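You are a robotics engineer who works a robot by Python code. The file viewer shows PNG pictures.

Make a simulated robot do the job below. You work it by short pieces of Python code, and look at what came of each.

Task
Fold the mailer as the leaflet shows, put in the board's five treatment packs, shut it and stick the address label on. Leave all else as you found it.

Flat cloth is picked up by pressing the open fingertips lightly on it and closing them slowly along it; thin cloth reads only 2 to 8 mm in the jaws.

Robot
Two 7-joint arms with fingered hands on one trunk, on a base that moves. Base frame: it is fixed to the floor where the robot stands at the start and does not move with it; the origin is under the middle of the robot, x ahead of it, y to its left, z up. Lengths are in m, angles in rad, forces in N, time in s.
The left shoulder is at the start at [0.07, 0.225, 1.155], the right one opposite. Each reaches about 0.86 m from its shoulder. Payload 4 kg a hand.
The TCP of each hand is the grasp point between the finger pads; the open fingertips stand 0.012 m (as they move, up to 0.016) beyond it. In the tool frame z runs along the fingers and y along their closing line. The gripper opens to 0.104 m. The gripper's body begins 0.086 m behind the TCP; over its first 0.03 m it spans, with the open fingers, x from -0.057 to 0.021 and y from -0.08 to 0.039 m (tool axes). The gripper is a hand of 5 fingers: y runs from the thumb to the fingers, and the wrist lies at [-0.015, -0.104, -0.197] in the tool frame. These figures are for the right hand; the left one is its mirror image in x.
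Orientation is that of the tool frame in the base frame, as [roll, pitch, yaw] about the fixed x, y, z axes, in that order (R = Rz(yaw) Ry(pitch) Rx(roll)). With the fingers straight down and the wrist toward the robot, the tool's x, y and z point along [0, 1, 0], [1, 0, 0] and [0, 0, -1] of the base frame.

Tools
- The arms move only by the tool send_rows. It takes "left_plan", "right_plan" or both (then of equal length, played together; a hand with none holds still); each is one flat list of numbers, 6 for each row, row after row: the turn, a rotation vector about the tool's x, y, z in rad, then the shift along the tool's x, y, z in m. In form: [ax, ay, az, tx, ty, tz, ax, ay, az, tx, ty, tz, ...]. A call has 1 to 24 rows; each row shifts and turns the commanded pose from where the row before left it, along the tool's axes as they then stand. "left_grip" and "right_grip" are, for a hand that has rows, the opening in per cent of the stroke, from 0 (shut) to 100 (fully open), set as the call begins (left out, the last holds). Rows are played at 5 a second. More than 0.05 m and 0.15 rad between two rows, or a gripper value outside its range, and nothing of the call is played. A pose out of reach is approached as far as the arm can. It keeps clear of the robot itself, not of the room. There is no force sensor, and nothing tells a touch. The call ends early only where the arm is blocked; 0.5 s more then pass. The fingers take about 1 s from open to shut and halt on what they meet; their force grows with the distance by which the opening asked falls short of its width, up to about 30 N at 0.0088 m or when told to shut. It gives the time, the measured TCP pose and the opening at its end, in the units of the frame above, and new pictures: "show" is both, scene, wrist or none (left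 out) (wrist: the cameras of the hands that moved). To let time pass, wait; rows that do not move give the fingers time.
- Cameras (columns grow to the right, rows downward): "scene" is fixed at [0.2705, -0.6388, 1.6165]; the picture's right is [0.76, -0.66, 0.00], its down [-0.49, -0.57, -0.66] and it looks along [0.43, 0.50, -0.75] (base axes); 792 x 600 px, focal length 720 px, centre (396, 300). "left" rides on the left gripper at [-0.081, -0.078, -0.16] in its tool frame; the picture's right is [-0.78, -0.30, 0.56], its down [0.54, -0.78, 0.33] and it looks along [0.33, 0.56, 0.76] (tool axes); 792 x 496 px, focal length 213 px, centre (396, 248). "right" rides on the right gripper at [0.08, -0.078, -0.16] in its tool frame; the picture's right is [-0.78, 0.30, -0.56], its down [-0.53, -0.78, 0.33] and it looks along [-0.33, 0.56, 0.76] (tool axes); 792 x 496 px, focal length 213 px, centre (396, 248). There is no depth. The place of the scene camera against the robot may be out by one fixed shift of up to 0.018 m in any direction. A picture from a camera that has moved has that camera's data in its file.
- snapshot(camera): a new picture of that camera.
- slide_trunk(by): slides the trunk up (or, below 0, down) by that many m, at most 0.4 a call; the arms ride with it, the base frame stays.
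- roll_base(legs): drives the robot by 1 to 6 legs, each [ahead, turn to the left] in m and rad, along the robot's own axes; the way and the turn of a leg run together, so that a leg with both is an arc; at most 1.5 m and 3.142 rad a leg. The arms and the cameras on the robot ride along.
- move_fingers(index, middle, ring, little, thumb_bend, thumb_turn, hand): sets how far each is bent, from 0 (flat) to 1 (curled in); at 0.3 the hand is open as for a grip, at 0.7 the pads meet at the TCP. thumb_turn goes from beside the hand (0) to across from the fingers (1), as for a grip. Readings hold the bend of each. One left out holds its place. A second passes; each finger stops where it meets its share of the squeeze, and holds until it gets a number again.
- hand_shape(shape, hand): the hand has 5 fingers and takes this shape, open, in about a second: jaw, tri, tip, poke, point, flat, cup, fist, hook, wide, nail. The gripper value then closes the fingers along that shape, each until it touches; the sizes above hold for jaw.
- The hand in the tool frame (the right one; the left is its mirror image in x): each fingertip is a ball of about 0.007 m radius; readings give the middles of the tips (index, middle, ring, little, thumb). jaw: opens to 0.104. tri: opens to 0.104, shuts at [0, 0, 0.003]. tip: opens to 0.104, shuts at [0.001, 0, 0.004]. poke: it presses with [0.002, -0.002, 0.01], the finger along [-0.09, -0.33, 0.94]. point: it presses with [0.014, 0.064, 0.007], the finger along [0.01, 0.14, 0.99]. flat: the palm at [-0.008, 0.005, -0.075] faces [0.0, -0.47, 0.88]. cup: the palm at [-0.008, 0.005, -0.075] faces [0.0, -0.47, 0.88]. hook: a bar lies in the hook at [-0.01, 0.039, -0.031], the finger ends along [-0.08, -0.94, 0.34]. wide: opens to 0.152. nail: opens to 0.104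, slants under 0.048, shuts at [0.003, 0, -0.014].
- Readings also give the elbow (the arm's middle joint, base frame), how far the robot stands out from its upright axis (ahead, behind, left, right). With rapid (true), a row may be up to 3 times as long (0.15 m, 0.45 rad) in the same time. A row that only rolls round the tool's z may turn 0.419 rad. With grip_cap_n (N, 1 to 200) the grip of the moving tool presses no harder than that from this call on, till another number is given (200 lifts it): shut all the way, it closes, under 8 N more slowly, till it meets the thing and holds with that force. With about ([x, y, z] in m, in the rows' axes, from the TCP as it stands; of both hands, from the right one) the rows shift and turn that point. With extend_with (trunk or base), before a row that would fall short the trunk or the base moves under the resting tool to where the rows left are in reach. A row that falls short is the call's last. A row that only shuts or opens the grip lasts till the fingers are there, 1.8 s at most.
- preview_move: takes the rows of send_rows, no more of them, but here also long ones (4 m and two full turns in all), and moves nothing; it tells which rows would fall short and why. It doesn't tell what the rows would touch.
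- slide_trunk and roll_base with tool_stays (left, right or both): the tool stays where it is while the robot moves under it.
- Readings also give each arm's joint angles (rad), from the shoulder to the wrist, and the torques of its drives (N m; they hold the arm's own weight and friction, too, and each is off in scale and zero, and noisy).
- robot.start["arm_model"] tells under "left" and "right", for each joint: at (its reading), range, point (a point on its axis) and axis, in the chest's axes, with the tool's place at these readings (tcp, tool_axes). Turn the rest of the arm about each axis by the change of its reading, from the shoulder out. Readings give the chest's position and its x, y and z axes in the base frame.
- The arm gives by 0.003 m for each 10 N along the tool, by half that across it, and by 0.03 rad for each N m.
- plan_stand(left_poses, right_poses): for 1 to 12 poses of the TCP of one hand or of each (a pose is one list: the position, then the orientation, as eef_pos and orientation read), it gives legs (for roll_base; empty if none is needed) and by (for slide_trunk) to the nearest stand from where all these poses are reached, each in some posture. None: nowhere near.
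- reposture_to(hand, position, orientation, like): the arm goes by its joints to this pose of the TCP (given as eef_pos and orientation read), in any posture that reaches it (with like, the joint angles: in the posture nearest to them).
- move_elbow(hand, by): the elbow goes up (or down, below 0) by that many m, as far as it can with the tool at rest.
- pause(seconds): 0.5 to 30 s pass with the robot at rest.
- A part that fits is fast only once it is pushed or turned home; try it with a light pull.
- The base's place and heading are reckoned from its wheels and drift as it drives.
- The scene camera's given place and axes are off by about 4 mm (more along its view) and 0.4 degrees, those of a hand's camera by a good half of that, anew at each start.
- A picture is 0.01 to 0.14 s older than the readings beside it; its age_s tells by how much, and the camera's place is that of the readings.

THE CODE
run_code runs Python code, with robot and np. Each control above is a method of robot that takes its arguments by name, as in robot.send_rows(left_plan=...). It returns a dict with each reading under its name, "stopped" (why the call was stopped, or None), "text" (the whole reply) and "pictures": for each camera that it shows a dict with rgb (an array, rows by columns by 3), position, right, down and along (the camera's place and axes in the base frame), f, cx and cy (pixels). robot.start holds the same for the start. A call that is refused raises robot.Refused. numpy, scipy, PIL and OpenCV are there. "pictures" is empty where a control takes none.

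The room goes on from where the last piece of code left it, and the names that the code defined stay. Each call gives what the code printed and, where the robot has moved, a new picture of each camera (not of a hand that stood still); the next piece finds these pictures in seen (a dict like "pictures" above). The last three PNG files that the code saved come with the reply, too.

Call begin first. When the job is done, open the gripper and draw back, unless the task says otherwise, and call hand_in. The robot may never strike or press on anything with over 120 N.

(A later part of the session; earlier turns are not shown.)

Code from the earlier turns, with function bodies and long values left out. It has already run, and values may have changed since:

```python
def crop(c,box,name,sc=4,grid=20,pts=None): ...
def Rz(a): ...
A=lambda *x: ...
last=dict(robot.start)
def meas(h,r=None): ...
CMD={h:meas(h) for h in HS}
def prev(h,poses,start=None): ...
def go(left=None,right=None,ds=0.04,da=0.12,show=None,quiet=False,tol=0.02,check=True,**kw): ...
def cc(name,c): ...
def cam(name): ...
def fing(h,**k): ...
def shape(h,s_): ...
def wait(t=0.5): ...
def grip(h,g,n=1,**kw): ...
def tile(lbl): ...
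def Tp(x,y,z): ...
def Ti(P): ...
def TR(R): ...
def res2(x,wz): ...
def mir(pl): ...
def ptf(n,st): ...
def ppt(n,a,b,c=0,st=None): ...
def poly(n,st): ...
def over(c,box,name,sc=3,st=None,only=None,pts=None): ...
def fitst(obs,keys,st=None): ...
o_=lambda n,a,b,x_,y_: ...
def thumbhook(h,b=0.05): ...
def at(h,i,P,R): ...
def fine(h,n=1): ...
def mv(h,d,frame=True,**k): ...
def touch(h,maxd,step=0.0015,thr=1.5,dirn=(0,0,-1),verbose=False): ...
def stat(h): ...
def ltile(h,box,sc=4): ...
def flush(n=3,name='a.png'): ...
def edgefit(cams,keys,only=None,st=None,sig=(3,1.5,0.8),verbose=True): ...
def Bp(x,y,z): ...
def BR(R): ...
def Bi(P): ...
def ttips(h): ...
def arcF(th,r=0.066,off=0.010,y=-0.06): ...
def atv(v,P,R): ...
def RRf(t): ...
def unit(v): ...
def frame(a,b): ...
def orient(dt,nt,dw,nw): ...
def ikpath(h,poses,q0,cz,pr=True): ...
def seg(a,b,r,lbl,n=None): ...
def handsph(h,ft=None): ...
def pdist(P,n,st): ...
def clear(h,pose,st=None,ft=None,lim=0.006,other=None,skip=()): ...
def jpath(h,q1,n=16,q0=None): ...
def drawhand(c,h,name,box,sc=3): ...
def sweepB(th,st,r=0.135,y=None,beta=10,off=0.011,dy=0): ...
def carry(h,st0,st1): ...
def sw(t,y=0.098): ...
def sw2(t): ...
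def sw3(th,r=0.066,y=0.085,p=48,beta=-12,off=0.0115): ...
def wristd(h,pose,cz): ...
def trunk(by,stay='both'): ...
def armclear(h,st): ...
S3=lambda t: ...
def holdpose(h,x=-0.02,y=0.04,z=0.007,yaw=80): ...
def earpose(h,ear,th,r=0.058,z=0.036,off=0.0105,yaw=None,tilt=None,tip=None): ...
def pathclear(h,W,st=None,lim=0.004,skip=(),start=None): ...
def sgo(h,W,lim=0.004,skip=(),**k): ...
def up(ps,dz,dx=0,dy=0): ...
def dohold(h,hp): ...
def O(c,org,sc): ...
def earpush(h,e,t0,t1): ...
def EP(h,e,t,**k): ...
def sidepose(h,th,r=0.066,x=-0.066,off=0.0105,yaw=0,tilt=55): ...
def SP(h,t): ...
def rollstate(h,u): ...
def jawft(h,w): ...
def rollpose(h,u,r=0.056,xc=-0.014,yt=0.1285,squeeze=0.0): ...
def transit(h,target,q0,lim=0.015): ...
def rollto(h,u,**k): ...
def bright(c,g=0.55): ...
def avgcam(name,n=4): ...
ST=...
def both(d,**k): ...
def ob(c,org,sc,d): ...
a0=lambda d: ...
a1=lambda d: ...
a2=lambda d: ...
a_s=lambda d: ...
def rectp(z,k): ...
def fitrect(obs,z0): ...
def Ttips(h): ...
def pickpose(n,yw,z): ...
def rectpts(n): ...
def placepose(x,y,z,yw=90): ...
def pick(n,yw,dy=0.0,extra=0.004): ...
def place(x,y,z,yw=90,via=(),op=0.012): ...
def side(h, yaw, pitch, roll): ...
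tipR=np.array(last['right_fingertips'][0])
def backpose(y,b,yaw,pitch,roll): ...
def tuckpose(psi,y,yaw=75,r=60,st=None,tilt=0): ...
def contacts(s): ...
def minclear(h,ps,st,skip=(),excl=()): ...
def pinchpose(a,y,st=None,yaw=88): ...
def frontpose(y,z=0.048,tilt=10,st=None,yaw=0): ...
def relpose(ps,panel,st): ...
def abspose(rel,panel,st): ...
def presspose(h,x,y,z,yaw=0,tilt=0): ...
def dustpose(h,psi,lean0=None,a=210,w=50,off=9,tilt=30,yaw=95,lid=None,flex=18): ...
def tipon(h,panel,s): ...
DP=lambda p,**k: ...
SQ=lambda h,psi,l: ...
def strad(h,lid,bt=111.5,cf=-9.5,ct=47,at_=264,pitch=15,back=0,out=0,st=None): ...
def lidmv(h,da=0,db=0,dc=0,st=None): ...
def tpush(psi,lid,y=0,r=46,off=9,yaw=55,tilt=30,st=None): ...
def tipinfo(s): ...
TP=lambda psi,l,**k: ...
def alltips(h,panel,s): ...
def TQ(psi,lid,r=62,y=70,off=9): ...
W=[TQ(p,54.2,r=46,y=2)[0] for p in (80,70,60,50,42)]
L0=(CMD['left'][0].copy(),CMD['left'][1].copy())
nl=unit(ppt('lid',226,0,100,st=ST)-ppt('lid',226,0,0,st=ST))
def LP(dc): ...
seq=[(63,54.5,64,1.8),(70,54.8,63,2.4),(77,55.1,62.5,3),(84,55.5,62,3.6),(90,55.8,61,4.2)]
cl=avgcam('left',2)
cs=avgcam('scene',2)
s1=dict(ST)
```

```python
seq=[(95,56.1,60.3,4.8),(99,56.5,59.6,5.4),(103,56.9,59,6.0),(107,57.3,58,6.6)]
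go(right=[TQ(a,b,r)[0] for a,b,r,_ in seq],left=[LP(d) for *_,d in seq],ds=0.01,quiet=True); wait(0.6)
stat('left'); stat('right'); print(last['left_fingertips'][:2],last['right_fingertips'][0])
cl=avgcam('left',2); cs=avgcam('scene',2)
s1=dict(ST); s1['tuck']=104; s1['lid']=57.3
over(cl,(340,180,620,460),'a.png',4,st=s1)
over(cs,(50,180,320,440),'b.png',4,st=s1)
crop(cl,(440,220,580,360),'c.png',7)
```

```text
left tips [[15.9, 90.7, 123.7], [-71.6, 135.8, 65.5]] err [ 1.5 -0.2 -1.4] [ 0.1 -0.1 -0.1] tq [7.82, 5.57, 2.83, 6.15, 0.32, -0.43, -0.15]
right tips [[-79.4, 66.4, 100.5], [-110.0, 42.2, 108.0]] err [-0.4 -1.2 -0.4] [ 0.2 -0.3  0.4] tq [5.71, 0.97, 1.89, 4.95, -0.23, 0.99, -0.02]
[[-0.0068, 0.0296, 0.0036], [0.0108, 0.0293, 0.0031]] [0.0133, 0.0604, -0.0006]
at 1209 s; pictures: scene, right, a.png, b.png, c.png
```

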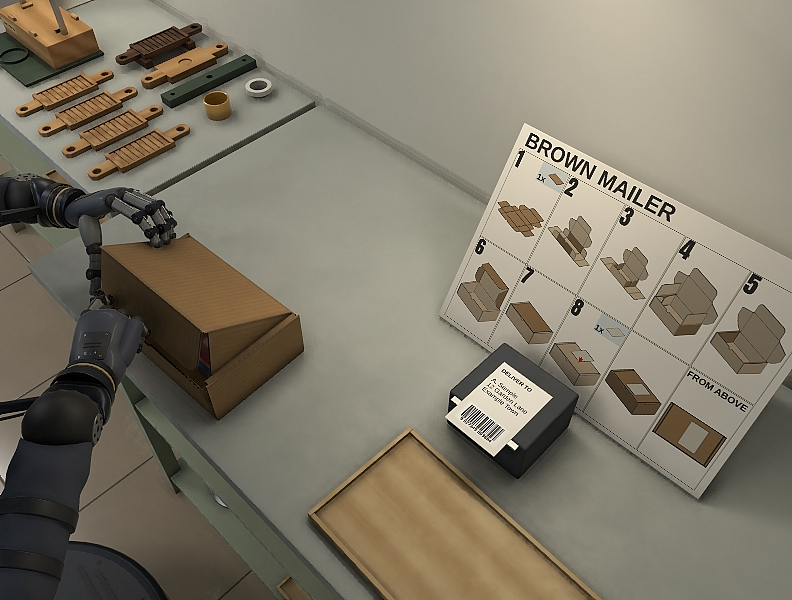

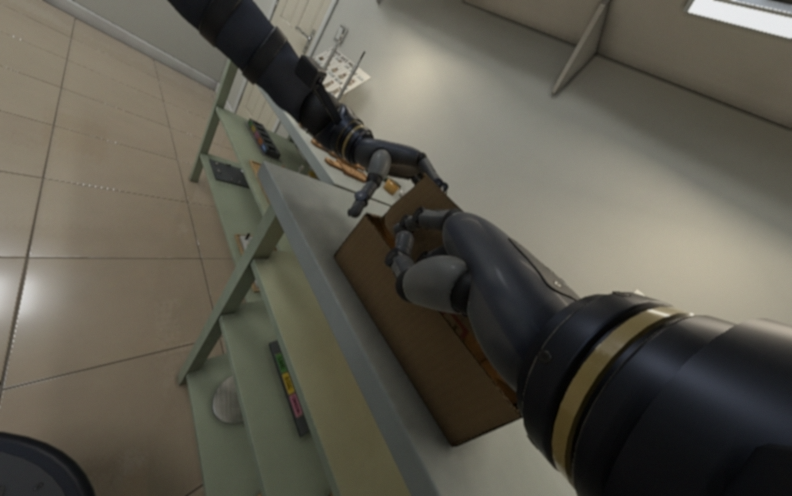

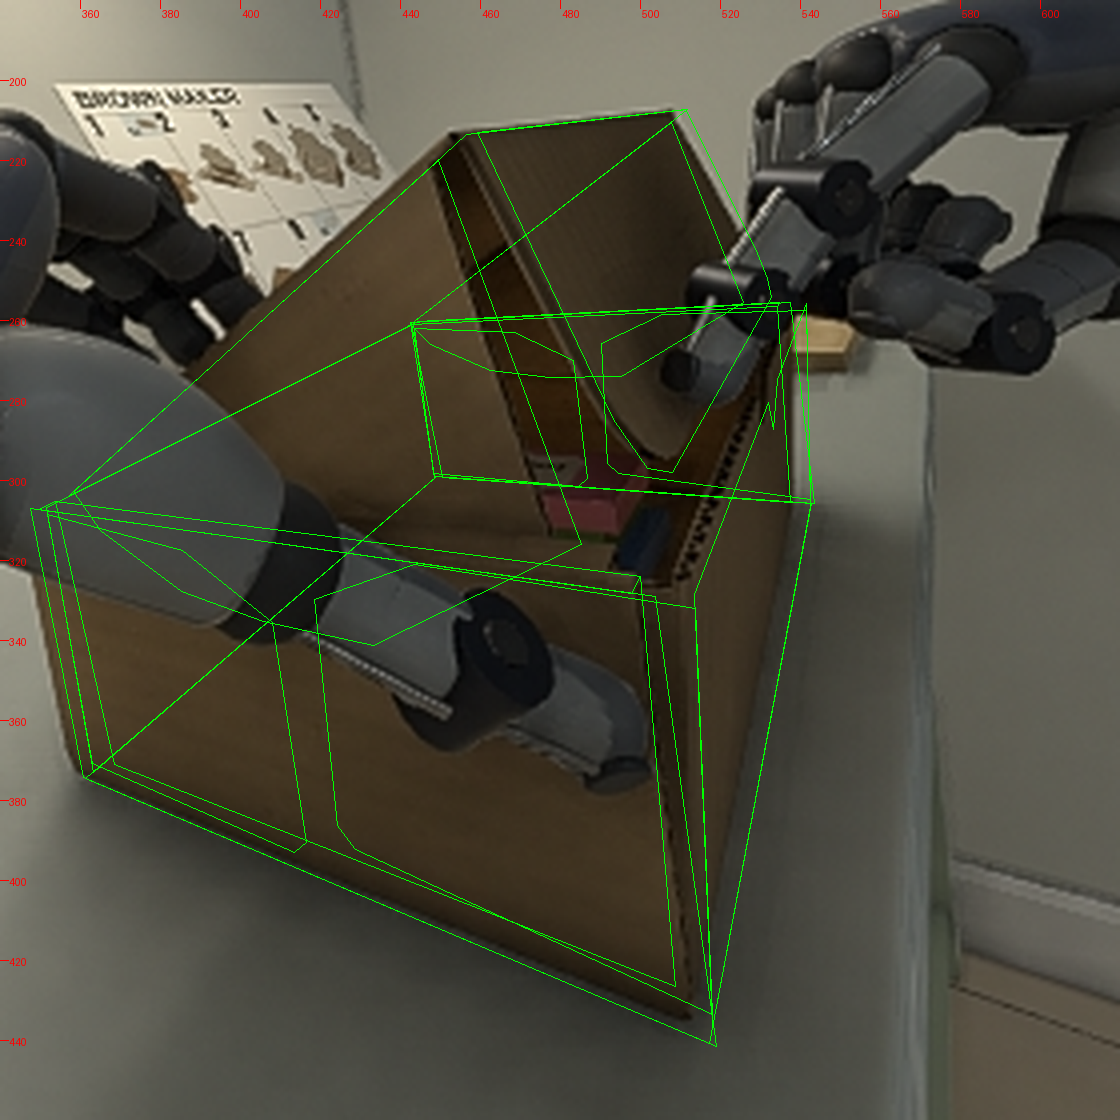

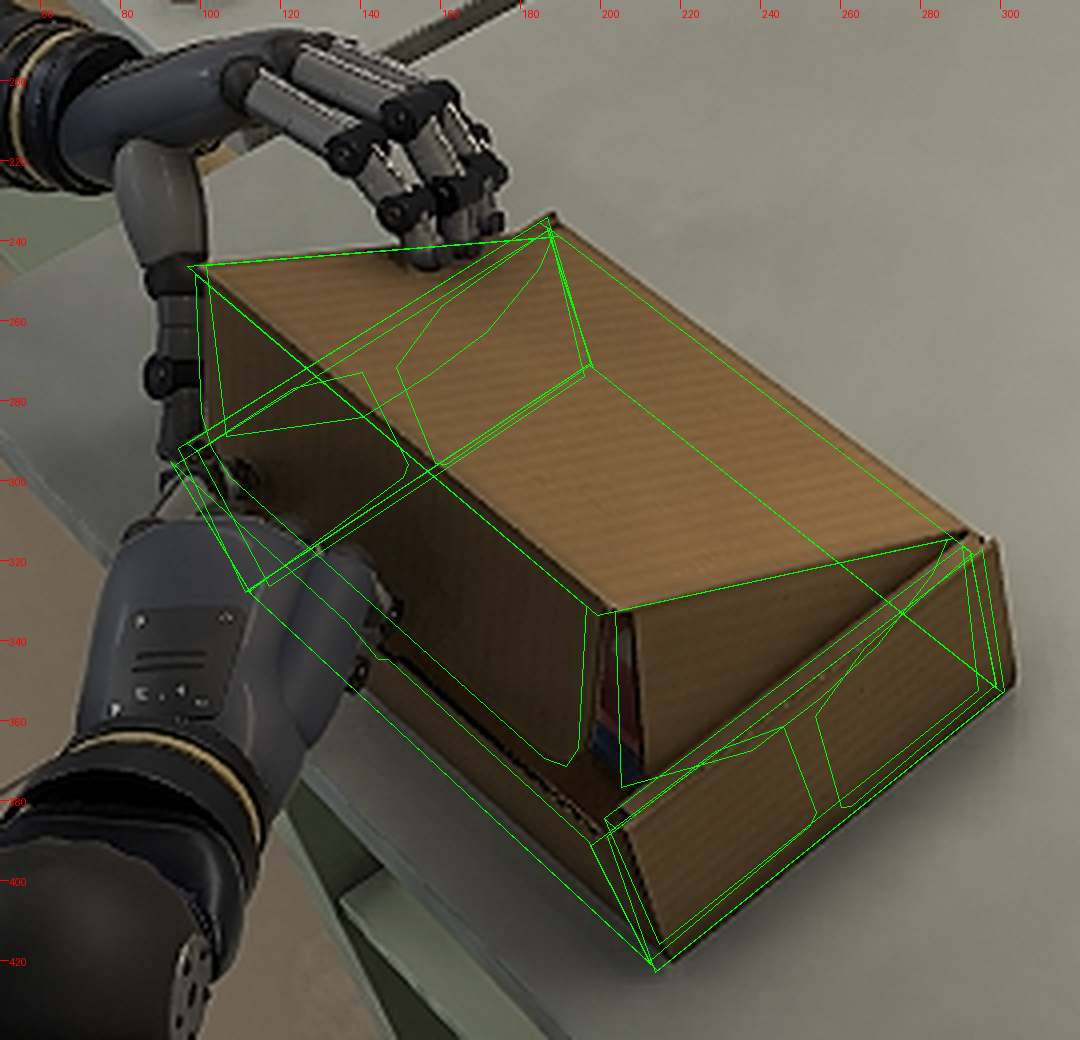

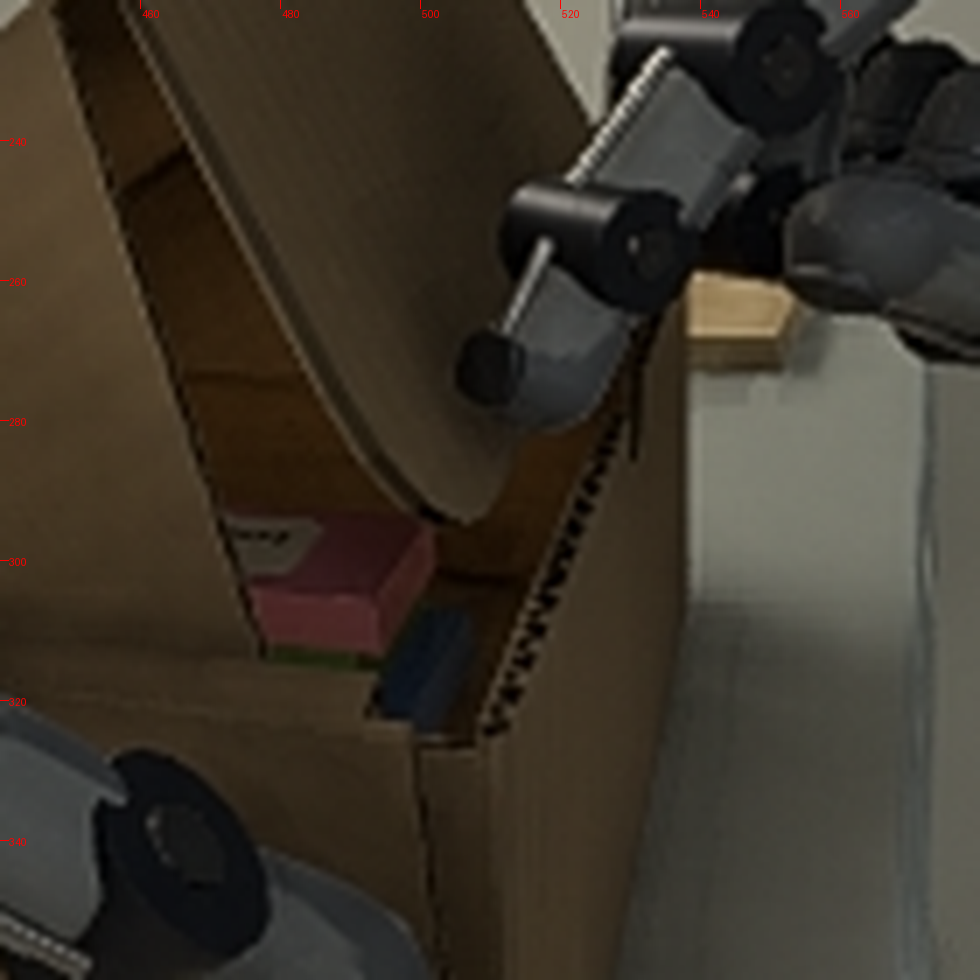

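```python
ol=O(cl,(340,180),4); oc=O(cl,(440,220),7); os_=O(cs,(50,180),4)
obs=[ol('lid',304,107,452,132),ol('lid',304,-107,675,111),ol('F',-76.5,115,691,1020),ol('SL',77.5,118,76,772),oc('tuck',371,97,425,520),oc('F',-154.5,115,487,745),oc('F',-76.5,-115,688,600),
os_('lid',304,-107,613,611),os_('lid',304,107,205,263),os_('SR',-77.5,-118,670,962),os_('SR',77.5,-118,1016,686),os_('SR',77.5,-196,997,537)]
s1=fitst(obs,['x','y','yaw','lid','tuck','F','z','ry','rx'])
print(tipinfo(s1))
over(cl,(440,220,580,360),'a.png',7,st=s1,only=['tuck','F','lid','SL'])
```

```text
{'x': -0.0497, 'y': -0.0284, 'yaw': 2.6, 'lid': 57.0, 'tuck': 101.7, 'F': 85.2, 'z': -0.0002, 'ry': -0.2, 'rx': 0.2} res [-0.2  0.5 -0.4  0.3  0.1 -1.6 -0.3  0.3  0.   0.1 -0.1  0.6  0.4  0.8  0.3 -0.6 -1.7 -0.2  0.1  0.7 -0.1 -0.8 -0.7  1.2]
(array([-75.1,  88.1]), array([-77.9,  77.6]))
at 1209 s; pictures: a.png
```

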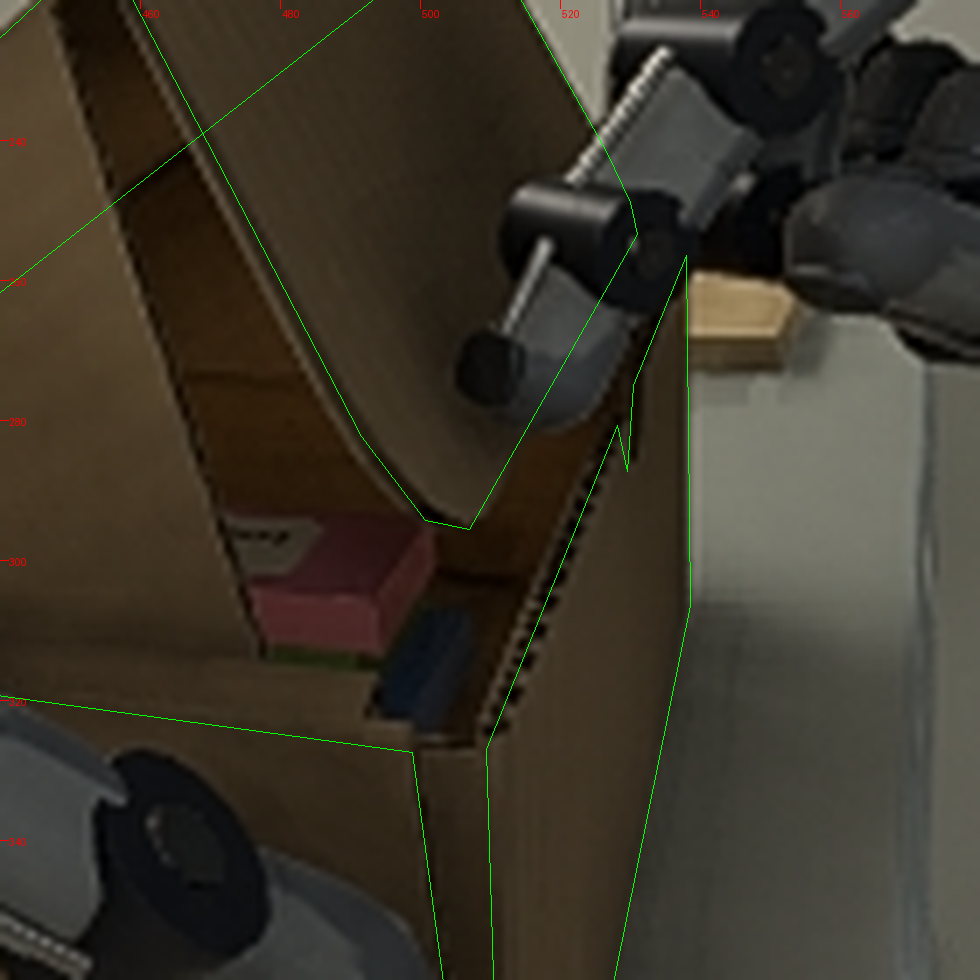

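```python
s1.update(z=0,rx=0,ry=0); ST.update(s1)
Rr=(CMD['right'][0].copy(),CMD['right'][1].copy()); L1=(CMD['left'][0].copy(),CMD['left'][1].copy())
bx=unit(Bp(1,0,0)-Bp(0,0,0)); bz=A([0,0,1.])
nl2=unit(ppt('lid',226,0,100,st=dict(ST,lid=60))-ppt('lid',226,0,0,st=dict(ST,lid=60)))
def RP(dx,dz): return (Rr[0]+bx*dx/1000+bz*dz/1000,Rr[1])
def LP(dc): return (L1[0]+nl2*dc/1000,L1[1])
go(right=[RP(0.7,-0.5),RP(1.4,-1.2),RP(2,-2),RP(2,-3)],left=[LP(1.5),LP(3),LP(4.5),LP(6)],ds=0.01,quiet=True); wait(0.6)
stat('left'); stat('right'); print(last['left_fingertips'][:2],last['right_fingertips'][0])
cl=avgcam('left',2); cs=avgcam('scene',2)
s1=dict(ST); s1['tuck']=103; s1['lid']=61.5
over(cs,(50,180,320,440),'b.png',4,st=s1)
over(cl,(340,180,620,460),'a.png',4,st=s1)
crop(cl,(440,220,580,360),'c.png',7)
```

```text
Traceback (most recent call last):
  File "code172", line 8, in <module>
    go(right=[RP(0.7,-0.5),RP(1.4,-1.2),RP(2,-2),RP(2,-3)],left=[LP(1.5),LP(3),LP(4.5),LP(6)],ds=0.01,quiet=True); wait(0.6)
    ~~^^^^^^^^^^^^^^^^^^^^^^^^^^^^^^^^^^^^^^^^^^^^^^^^^^^^^^^^^^^^^^^^^^^^^^^^^^^^^^^^^^^^^^^^^^^^^^^^^^^^^^^^^^^
  File "code8", line 33, in go
    args={h+'_plan':rows(CMD[h],path[h][k:k+24]) for h in W}
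                    ~~~~^^^^^^^^^^^^^^^^^^^^^^^^
  File "code5", line 28, in rows
    out+=list(Rot.from_matrix(R.T@Q).as_rotvec())+list(R.T@(q-p)); p,R=q,Q
                                                       ~~~^^~~~~
ValueError: matmul: Input operand 1 has a mismatch in its core dimension 0, with gufunc signature (n?,k),(k,m?)->(n?,m?) (size 1 is different from 3)
at 1209 s; pictures: none, as the robot has not moved
```

```python
bz=np.array([0,0,1.]); print(bx,nl2,RP(2,-3)[0]-Rr[0],LP(6)[0]-L1[0], CMD['right'][0]-Rr[0], CMD['left'][0]-L1[0])
go(right=[RP(0.7,-0.5),RP(1.4,-1.2),RP(2,-2),RP(2,-3)],left=[LP(1.5),LP(3),LP(4.5),LP(6)],ds=0.01,quiet=True); wait(0.6)
stat('left'); stat('right'); print(last['left_fingertips'][:2],last['right_fingertips'][0])
cl=avgcam('left',2); cs=avgcam('scene',2)
s1=dict(ST); s1['tuck']=103; s1['lid']=61.5
over(cs,(50,180,320,440),'b.png',4,st=s1)
over(cl,(340,180,620,460),'a.png',4,st=s1)
crop(cl,(440,220,580,360),'c.png',7)
```

```text
[0.9915 0.1301 0.    ] [-0.4731 -0.0621 -0.8788] [ 0.002   0.0003 -0.003 ] [-0.0028 -0.0004 -0.0053] [0. 0. 0.] [0. 0. 0.]
left tips [[9.8, 92.3, 119.8], [-78.3, 137.8, 59.6]] err [ 0.8  1.1 -1.6] [ 0.  -0.4  0.1] tq [6.36, 6.18, 1.17, 4.6, -0.2, -0.57, -0.05]
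right tips [[-80.2, 72.4, 97.8], [-113.0, 45.8, 105.2]] err [-1.6  0.9 -0.2] [ 0.1 -0.2  0.2] tq [6.05, 0.02, 1.78, 5.52, -0.09, 1.23, -0.01]
[[-0.0066, 0.0314, 0.0031], [0.0109, 0.032, 0.0042]] [0.0139, 0.0634, 0.0009]
at 1210 s; pictures: scene, right, left, b.png, a.png, c.png
```

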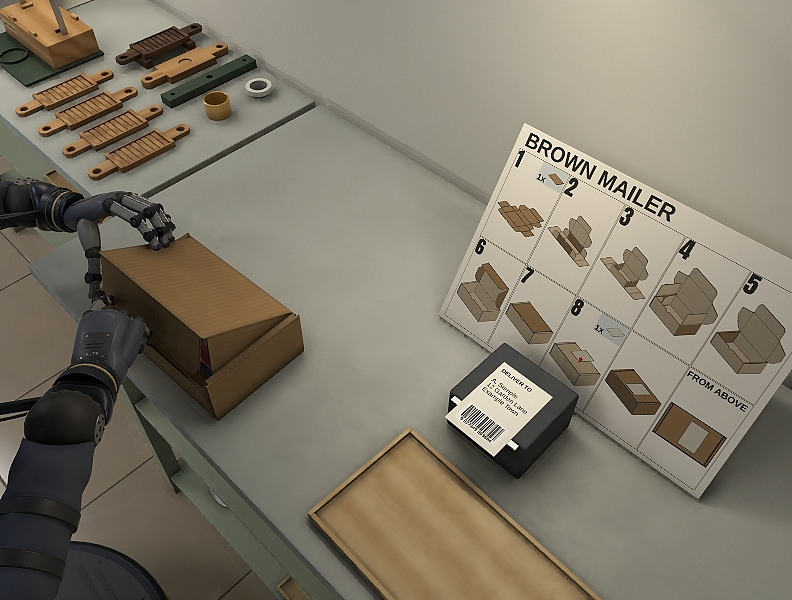

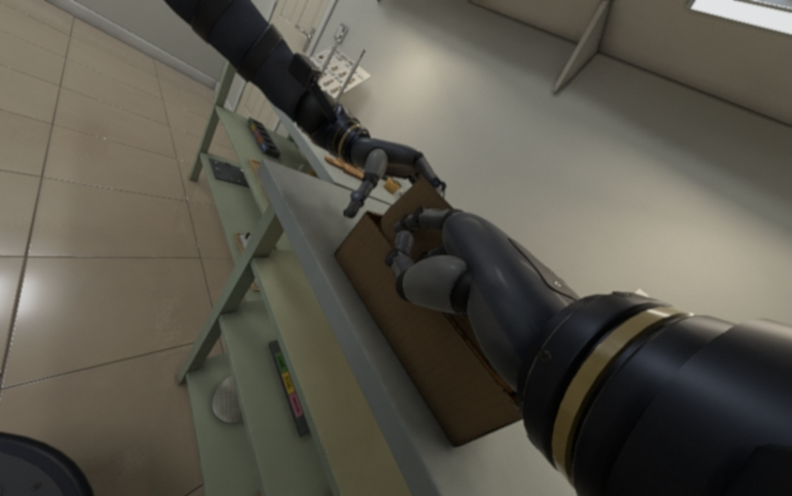

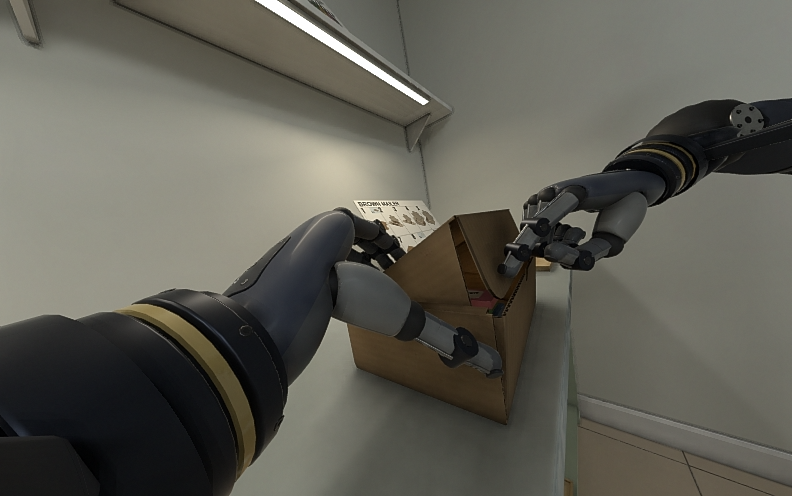

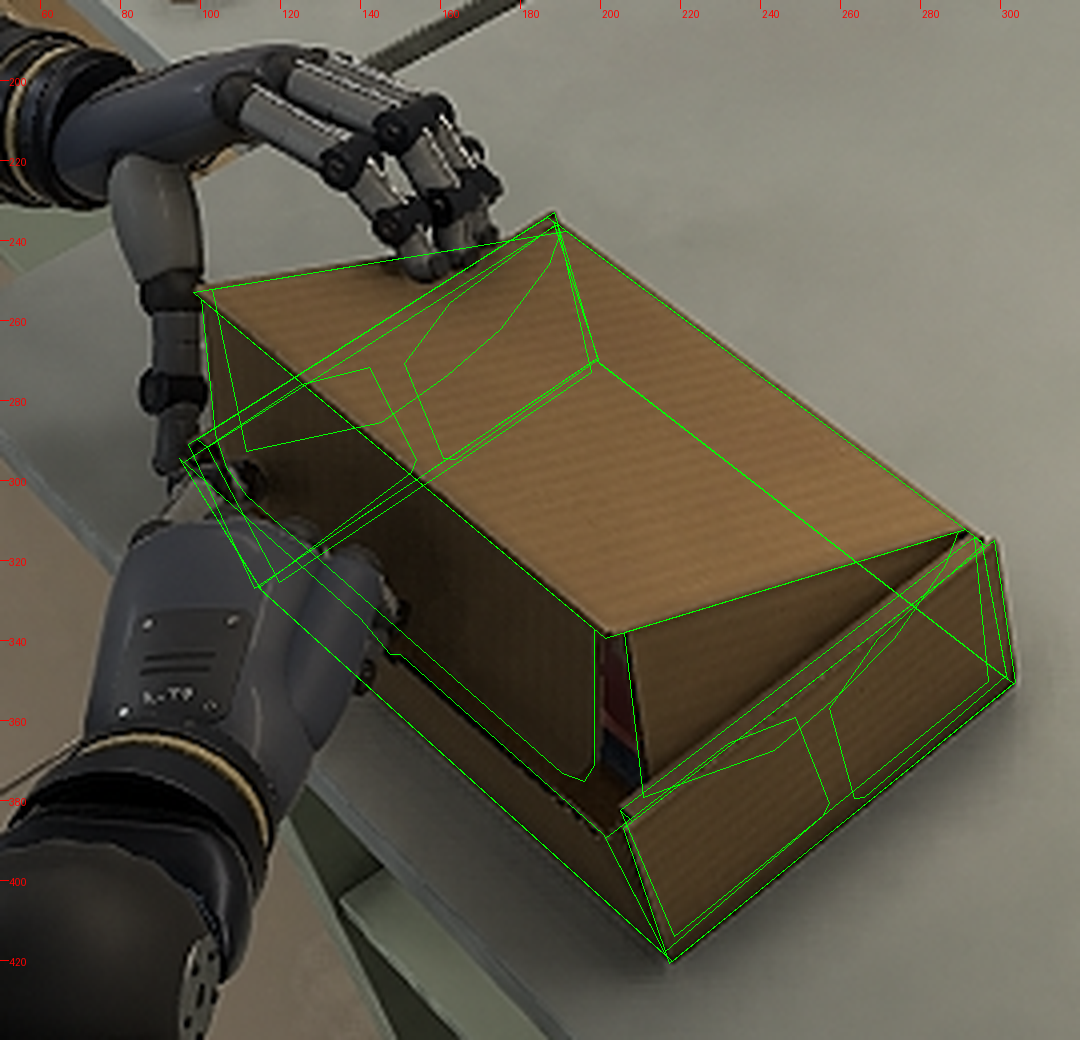

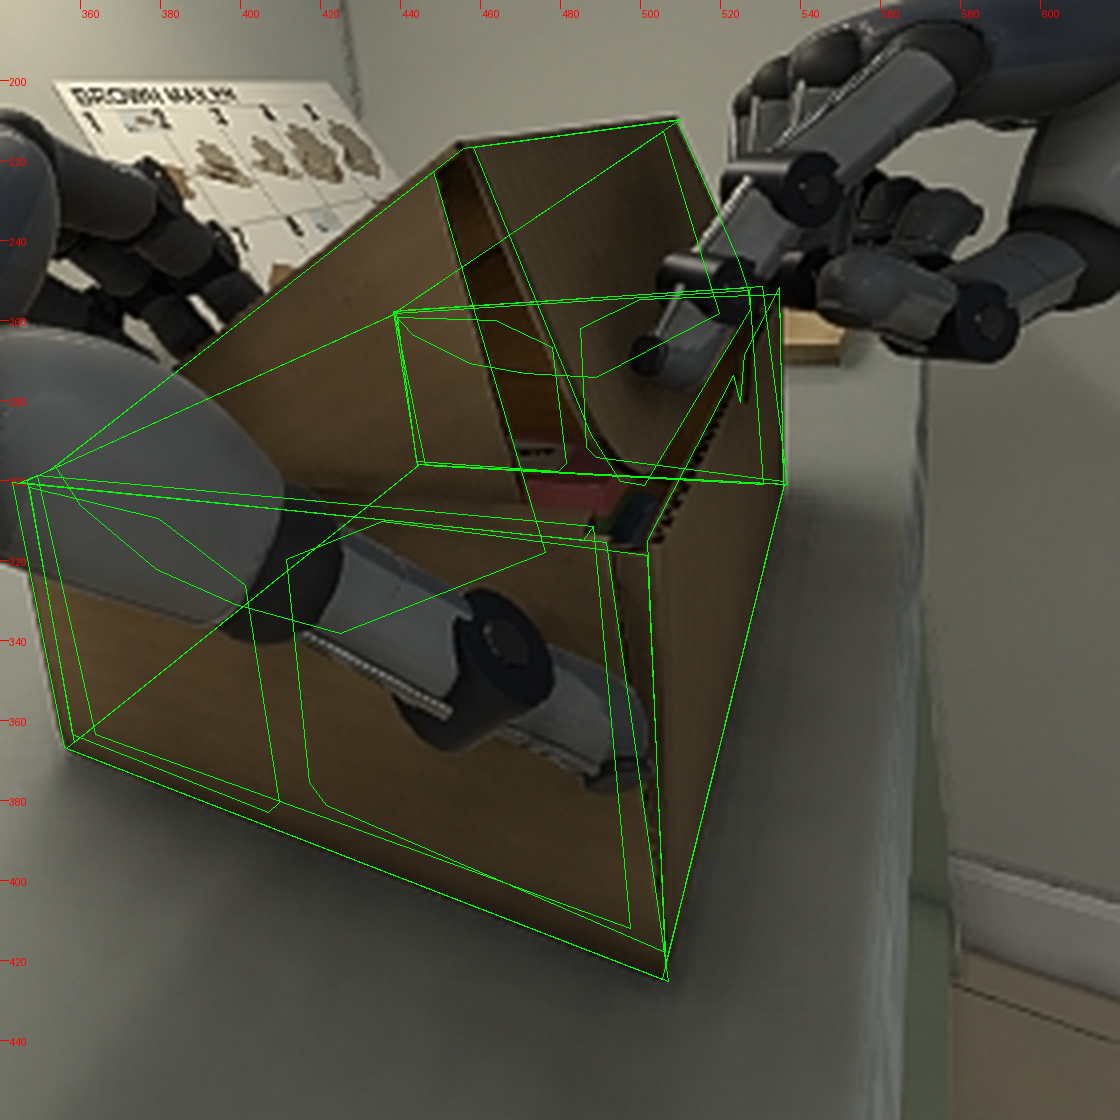

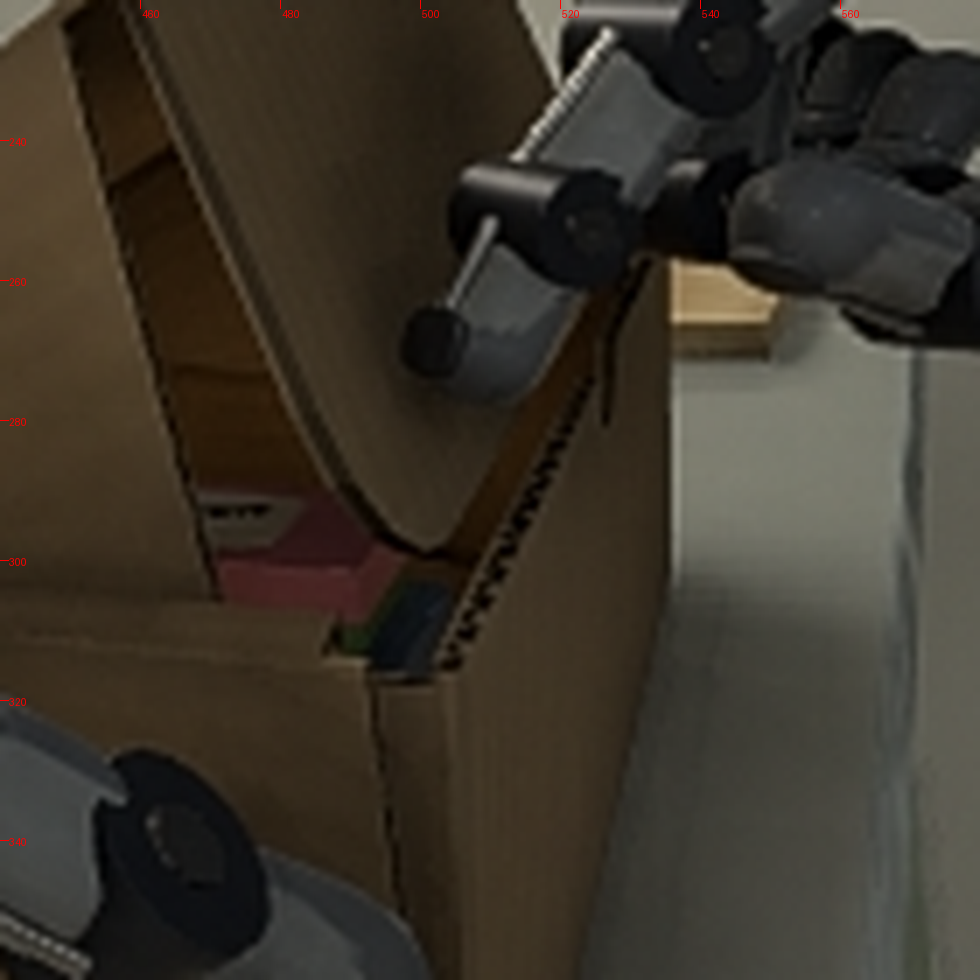

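```python
go(right=[RP(2,-3.7),RP(2,-4.4),RP(2,-5),RP(2,-5.5)],left=[LP(7.5),LP(9),LP(10.5),LP(12)],ds=0.01,quiet=True); wait(0.6)
stat('left'); stat('right'); print(last['left_fingertips'][:2],last['right_fingertips'][0])
cl=avgcam('left',2); cs=avgcam('scene',2)
s1=dict(ST); s1['tuck']=103; s1['lid']=65.5
over(cs,(50,180,320,440),'b.png',4,st=s1)
over(cl,(340,180,620,460),'a.png',4,st=s1)
crop(cl,(440,220,580,360),'c.png',7)
```

```text
left tips [[6.7, 93.4, 113.8], [-81.3, 139.5, 54.5]] err [ 0.5  2.8 -1.4] [-0.  -0.5  0.1] tq [5.81, 6.42, 0.54, 4.6, -0.32, -0.38, -0.08]
right tips [[-80.2, 71.1, 94.1], [-113.0, 44.5, 101.4]] err [-1.5 -0.4 -1.5] [ 0.2 -0.3  0.3] tq [6.76, 0.05, 2.04, 5.58, -0.19, 1.06, -0.01]
[[-0.0064, 0.0308, 0.0041], [0.0109, 0.032, 0.0042]] [0.0139, 0.0634, 0.0009]
at 1212 s; pictures: scene, left, b.png, a.png, c.png
```

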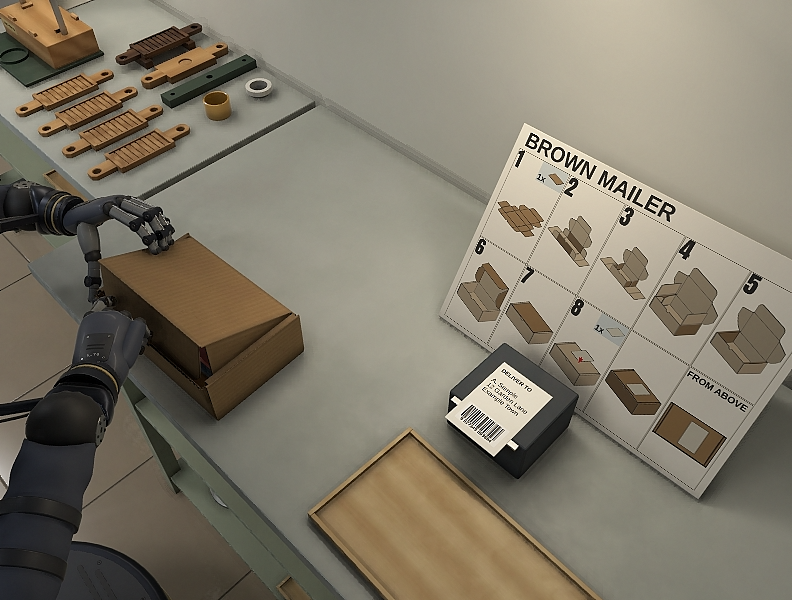

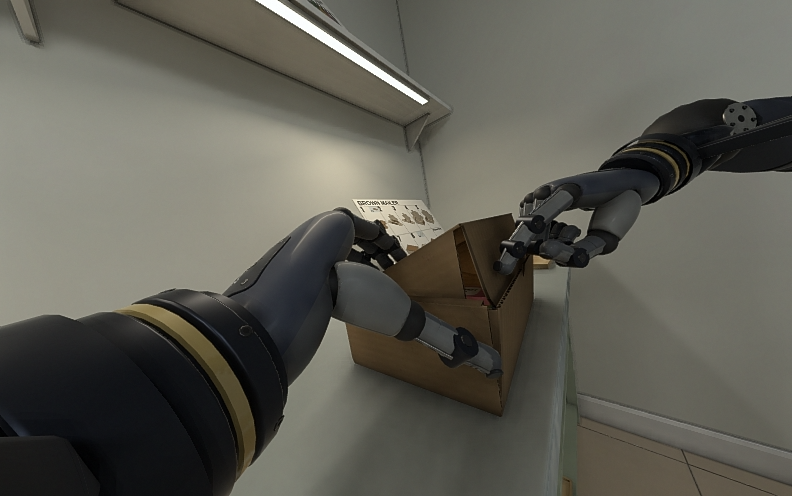

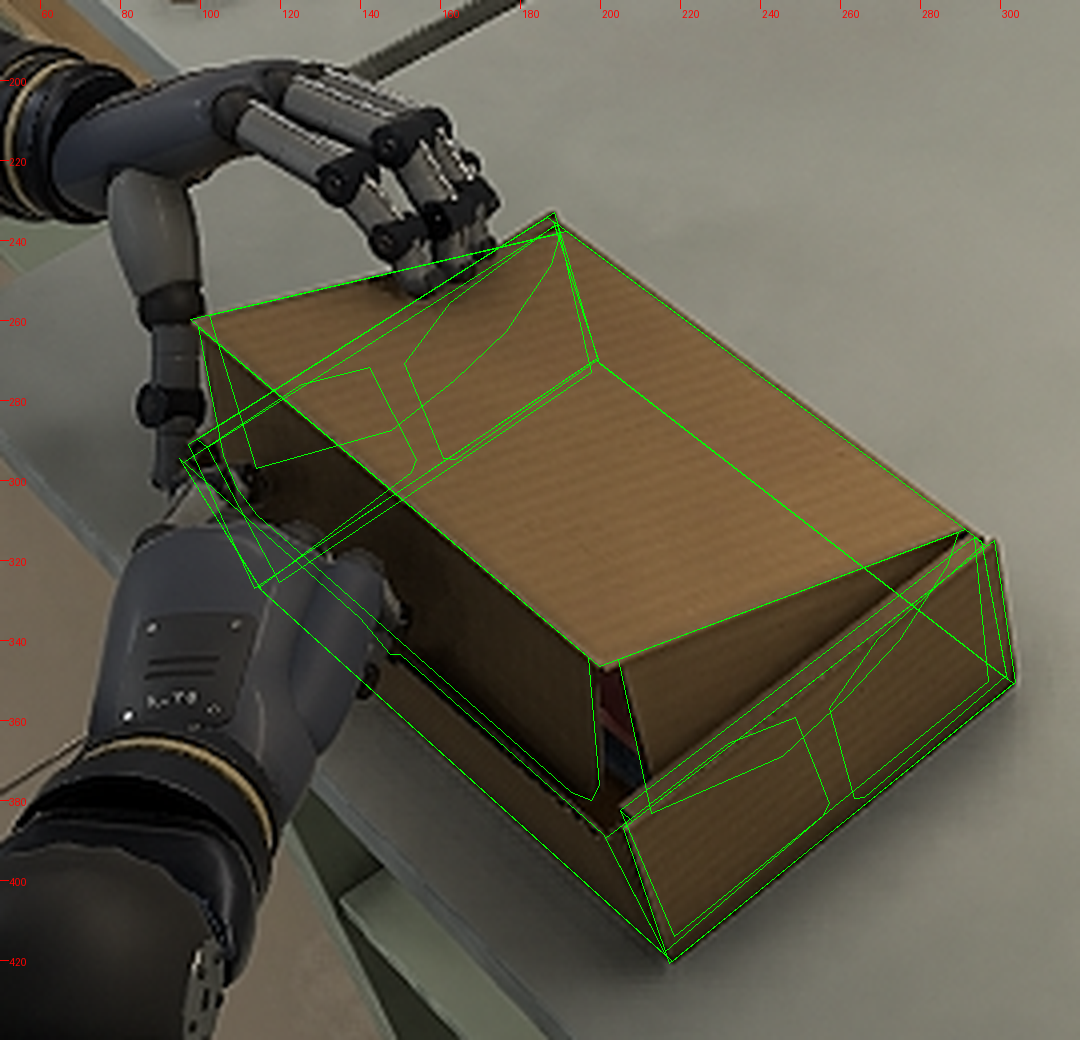

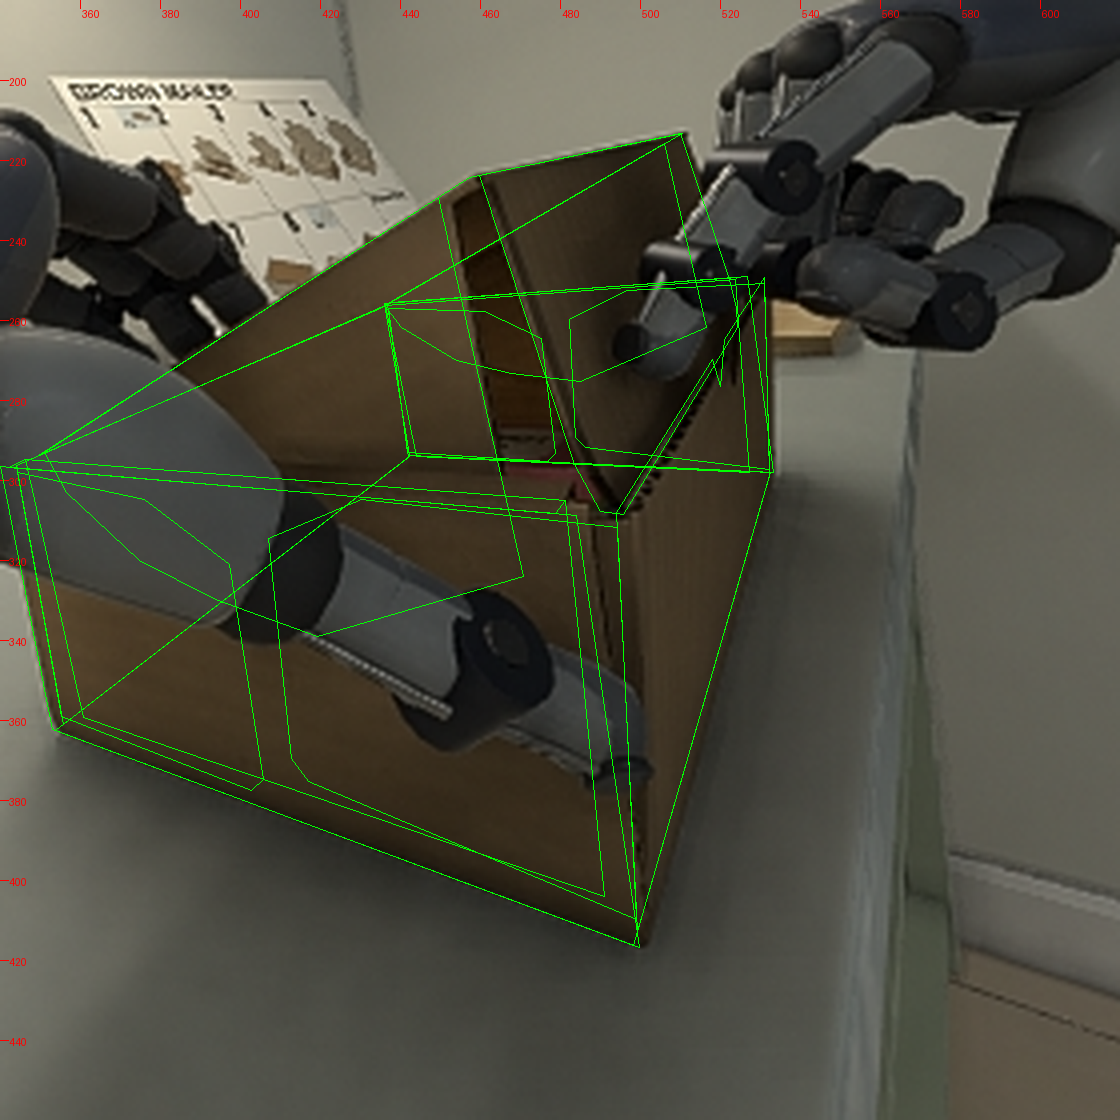

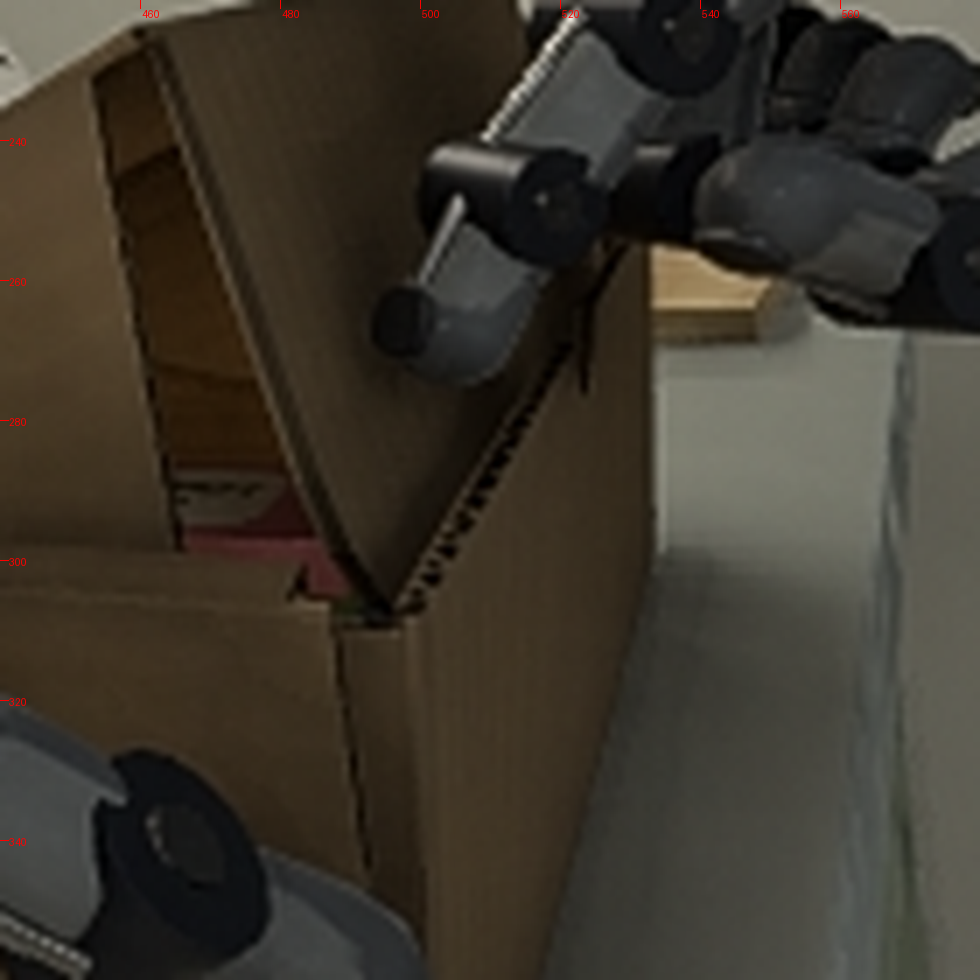

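```python
nl3=unit(ppt('lid',226,0,100,st=dict(ST,lid=70))-ppt('lid',226,0,0,st=dict(ST,lid=70)))
L2=(CMD['left'][0].copy(),CMD['left'][1].copy())
def LP2(dc): return (L2[0]+nl3*dc/1000,L2[1])
go(right=[RP(1,-5.5),RP(-0.5,-5.5),RP(-2.5,-5),RP(-5,-4),RP(-9,-2),RP(-16,2),RP(-28,10)],left=[LP2(d) for d in (1.2,2.4,3.6,4.8,5.5,6,6)],ds=0.02,quiet=True); wait(0.6)
stat('left'); stat('right'); print(last['left_fingertips'][:2],last['right_fingertips'][0])
cl=avgcam('left',2); cs=avgcam('scene',2)
s1=dict(ST); s1['tuck']=101; s1['lid']=70
over(cs,(50,180,320,440),'b.png',4,st=s1)
over(cl,(340,180,620,460),'a.png',4,st=s1)
crop(cl,(420,200,560,340),'c.png',7)
```

```text
left tips [[4.9, 91.9, 105.1], [-82.5, 138.4, 47.3]] err [ 1.1  1.6 -2.7] [-0.  -0.6  0. ] tq [5.87, 6.01, 1.03, 4.09, -0.37, -0.1, -0.13]
right tips [[-110.0, 70.7, 111.2], [-142.8, 44.2, 118.4]] err [-1.4 -0.6  0. ] [ 0.3 -0.2  0.1] tq [4.49, 1.11, 0.27, 5.42, 0.06, 0.89, -0.07]
[[-0.0061, 0.0294, 0.0053], [0.0109, 0.032, 0.0042]] [0.0139, 0.0634, 0.0009]
at 1215 s; pictures: scene, right, left, b.png, a.png, c.png
```

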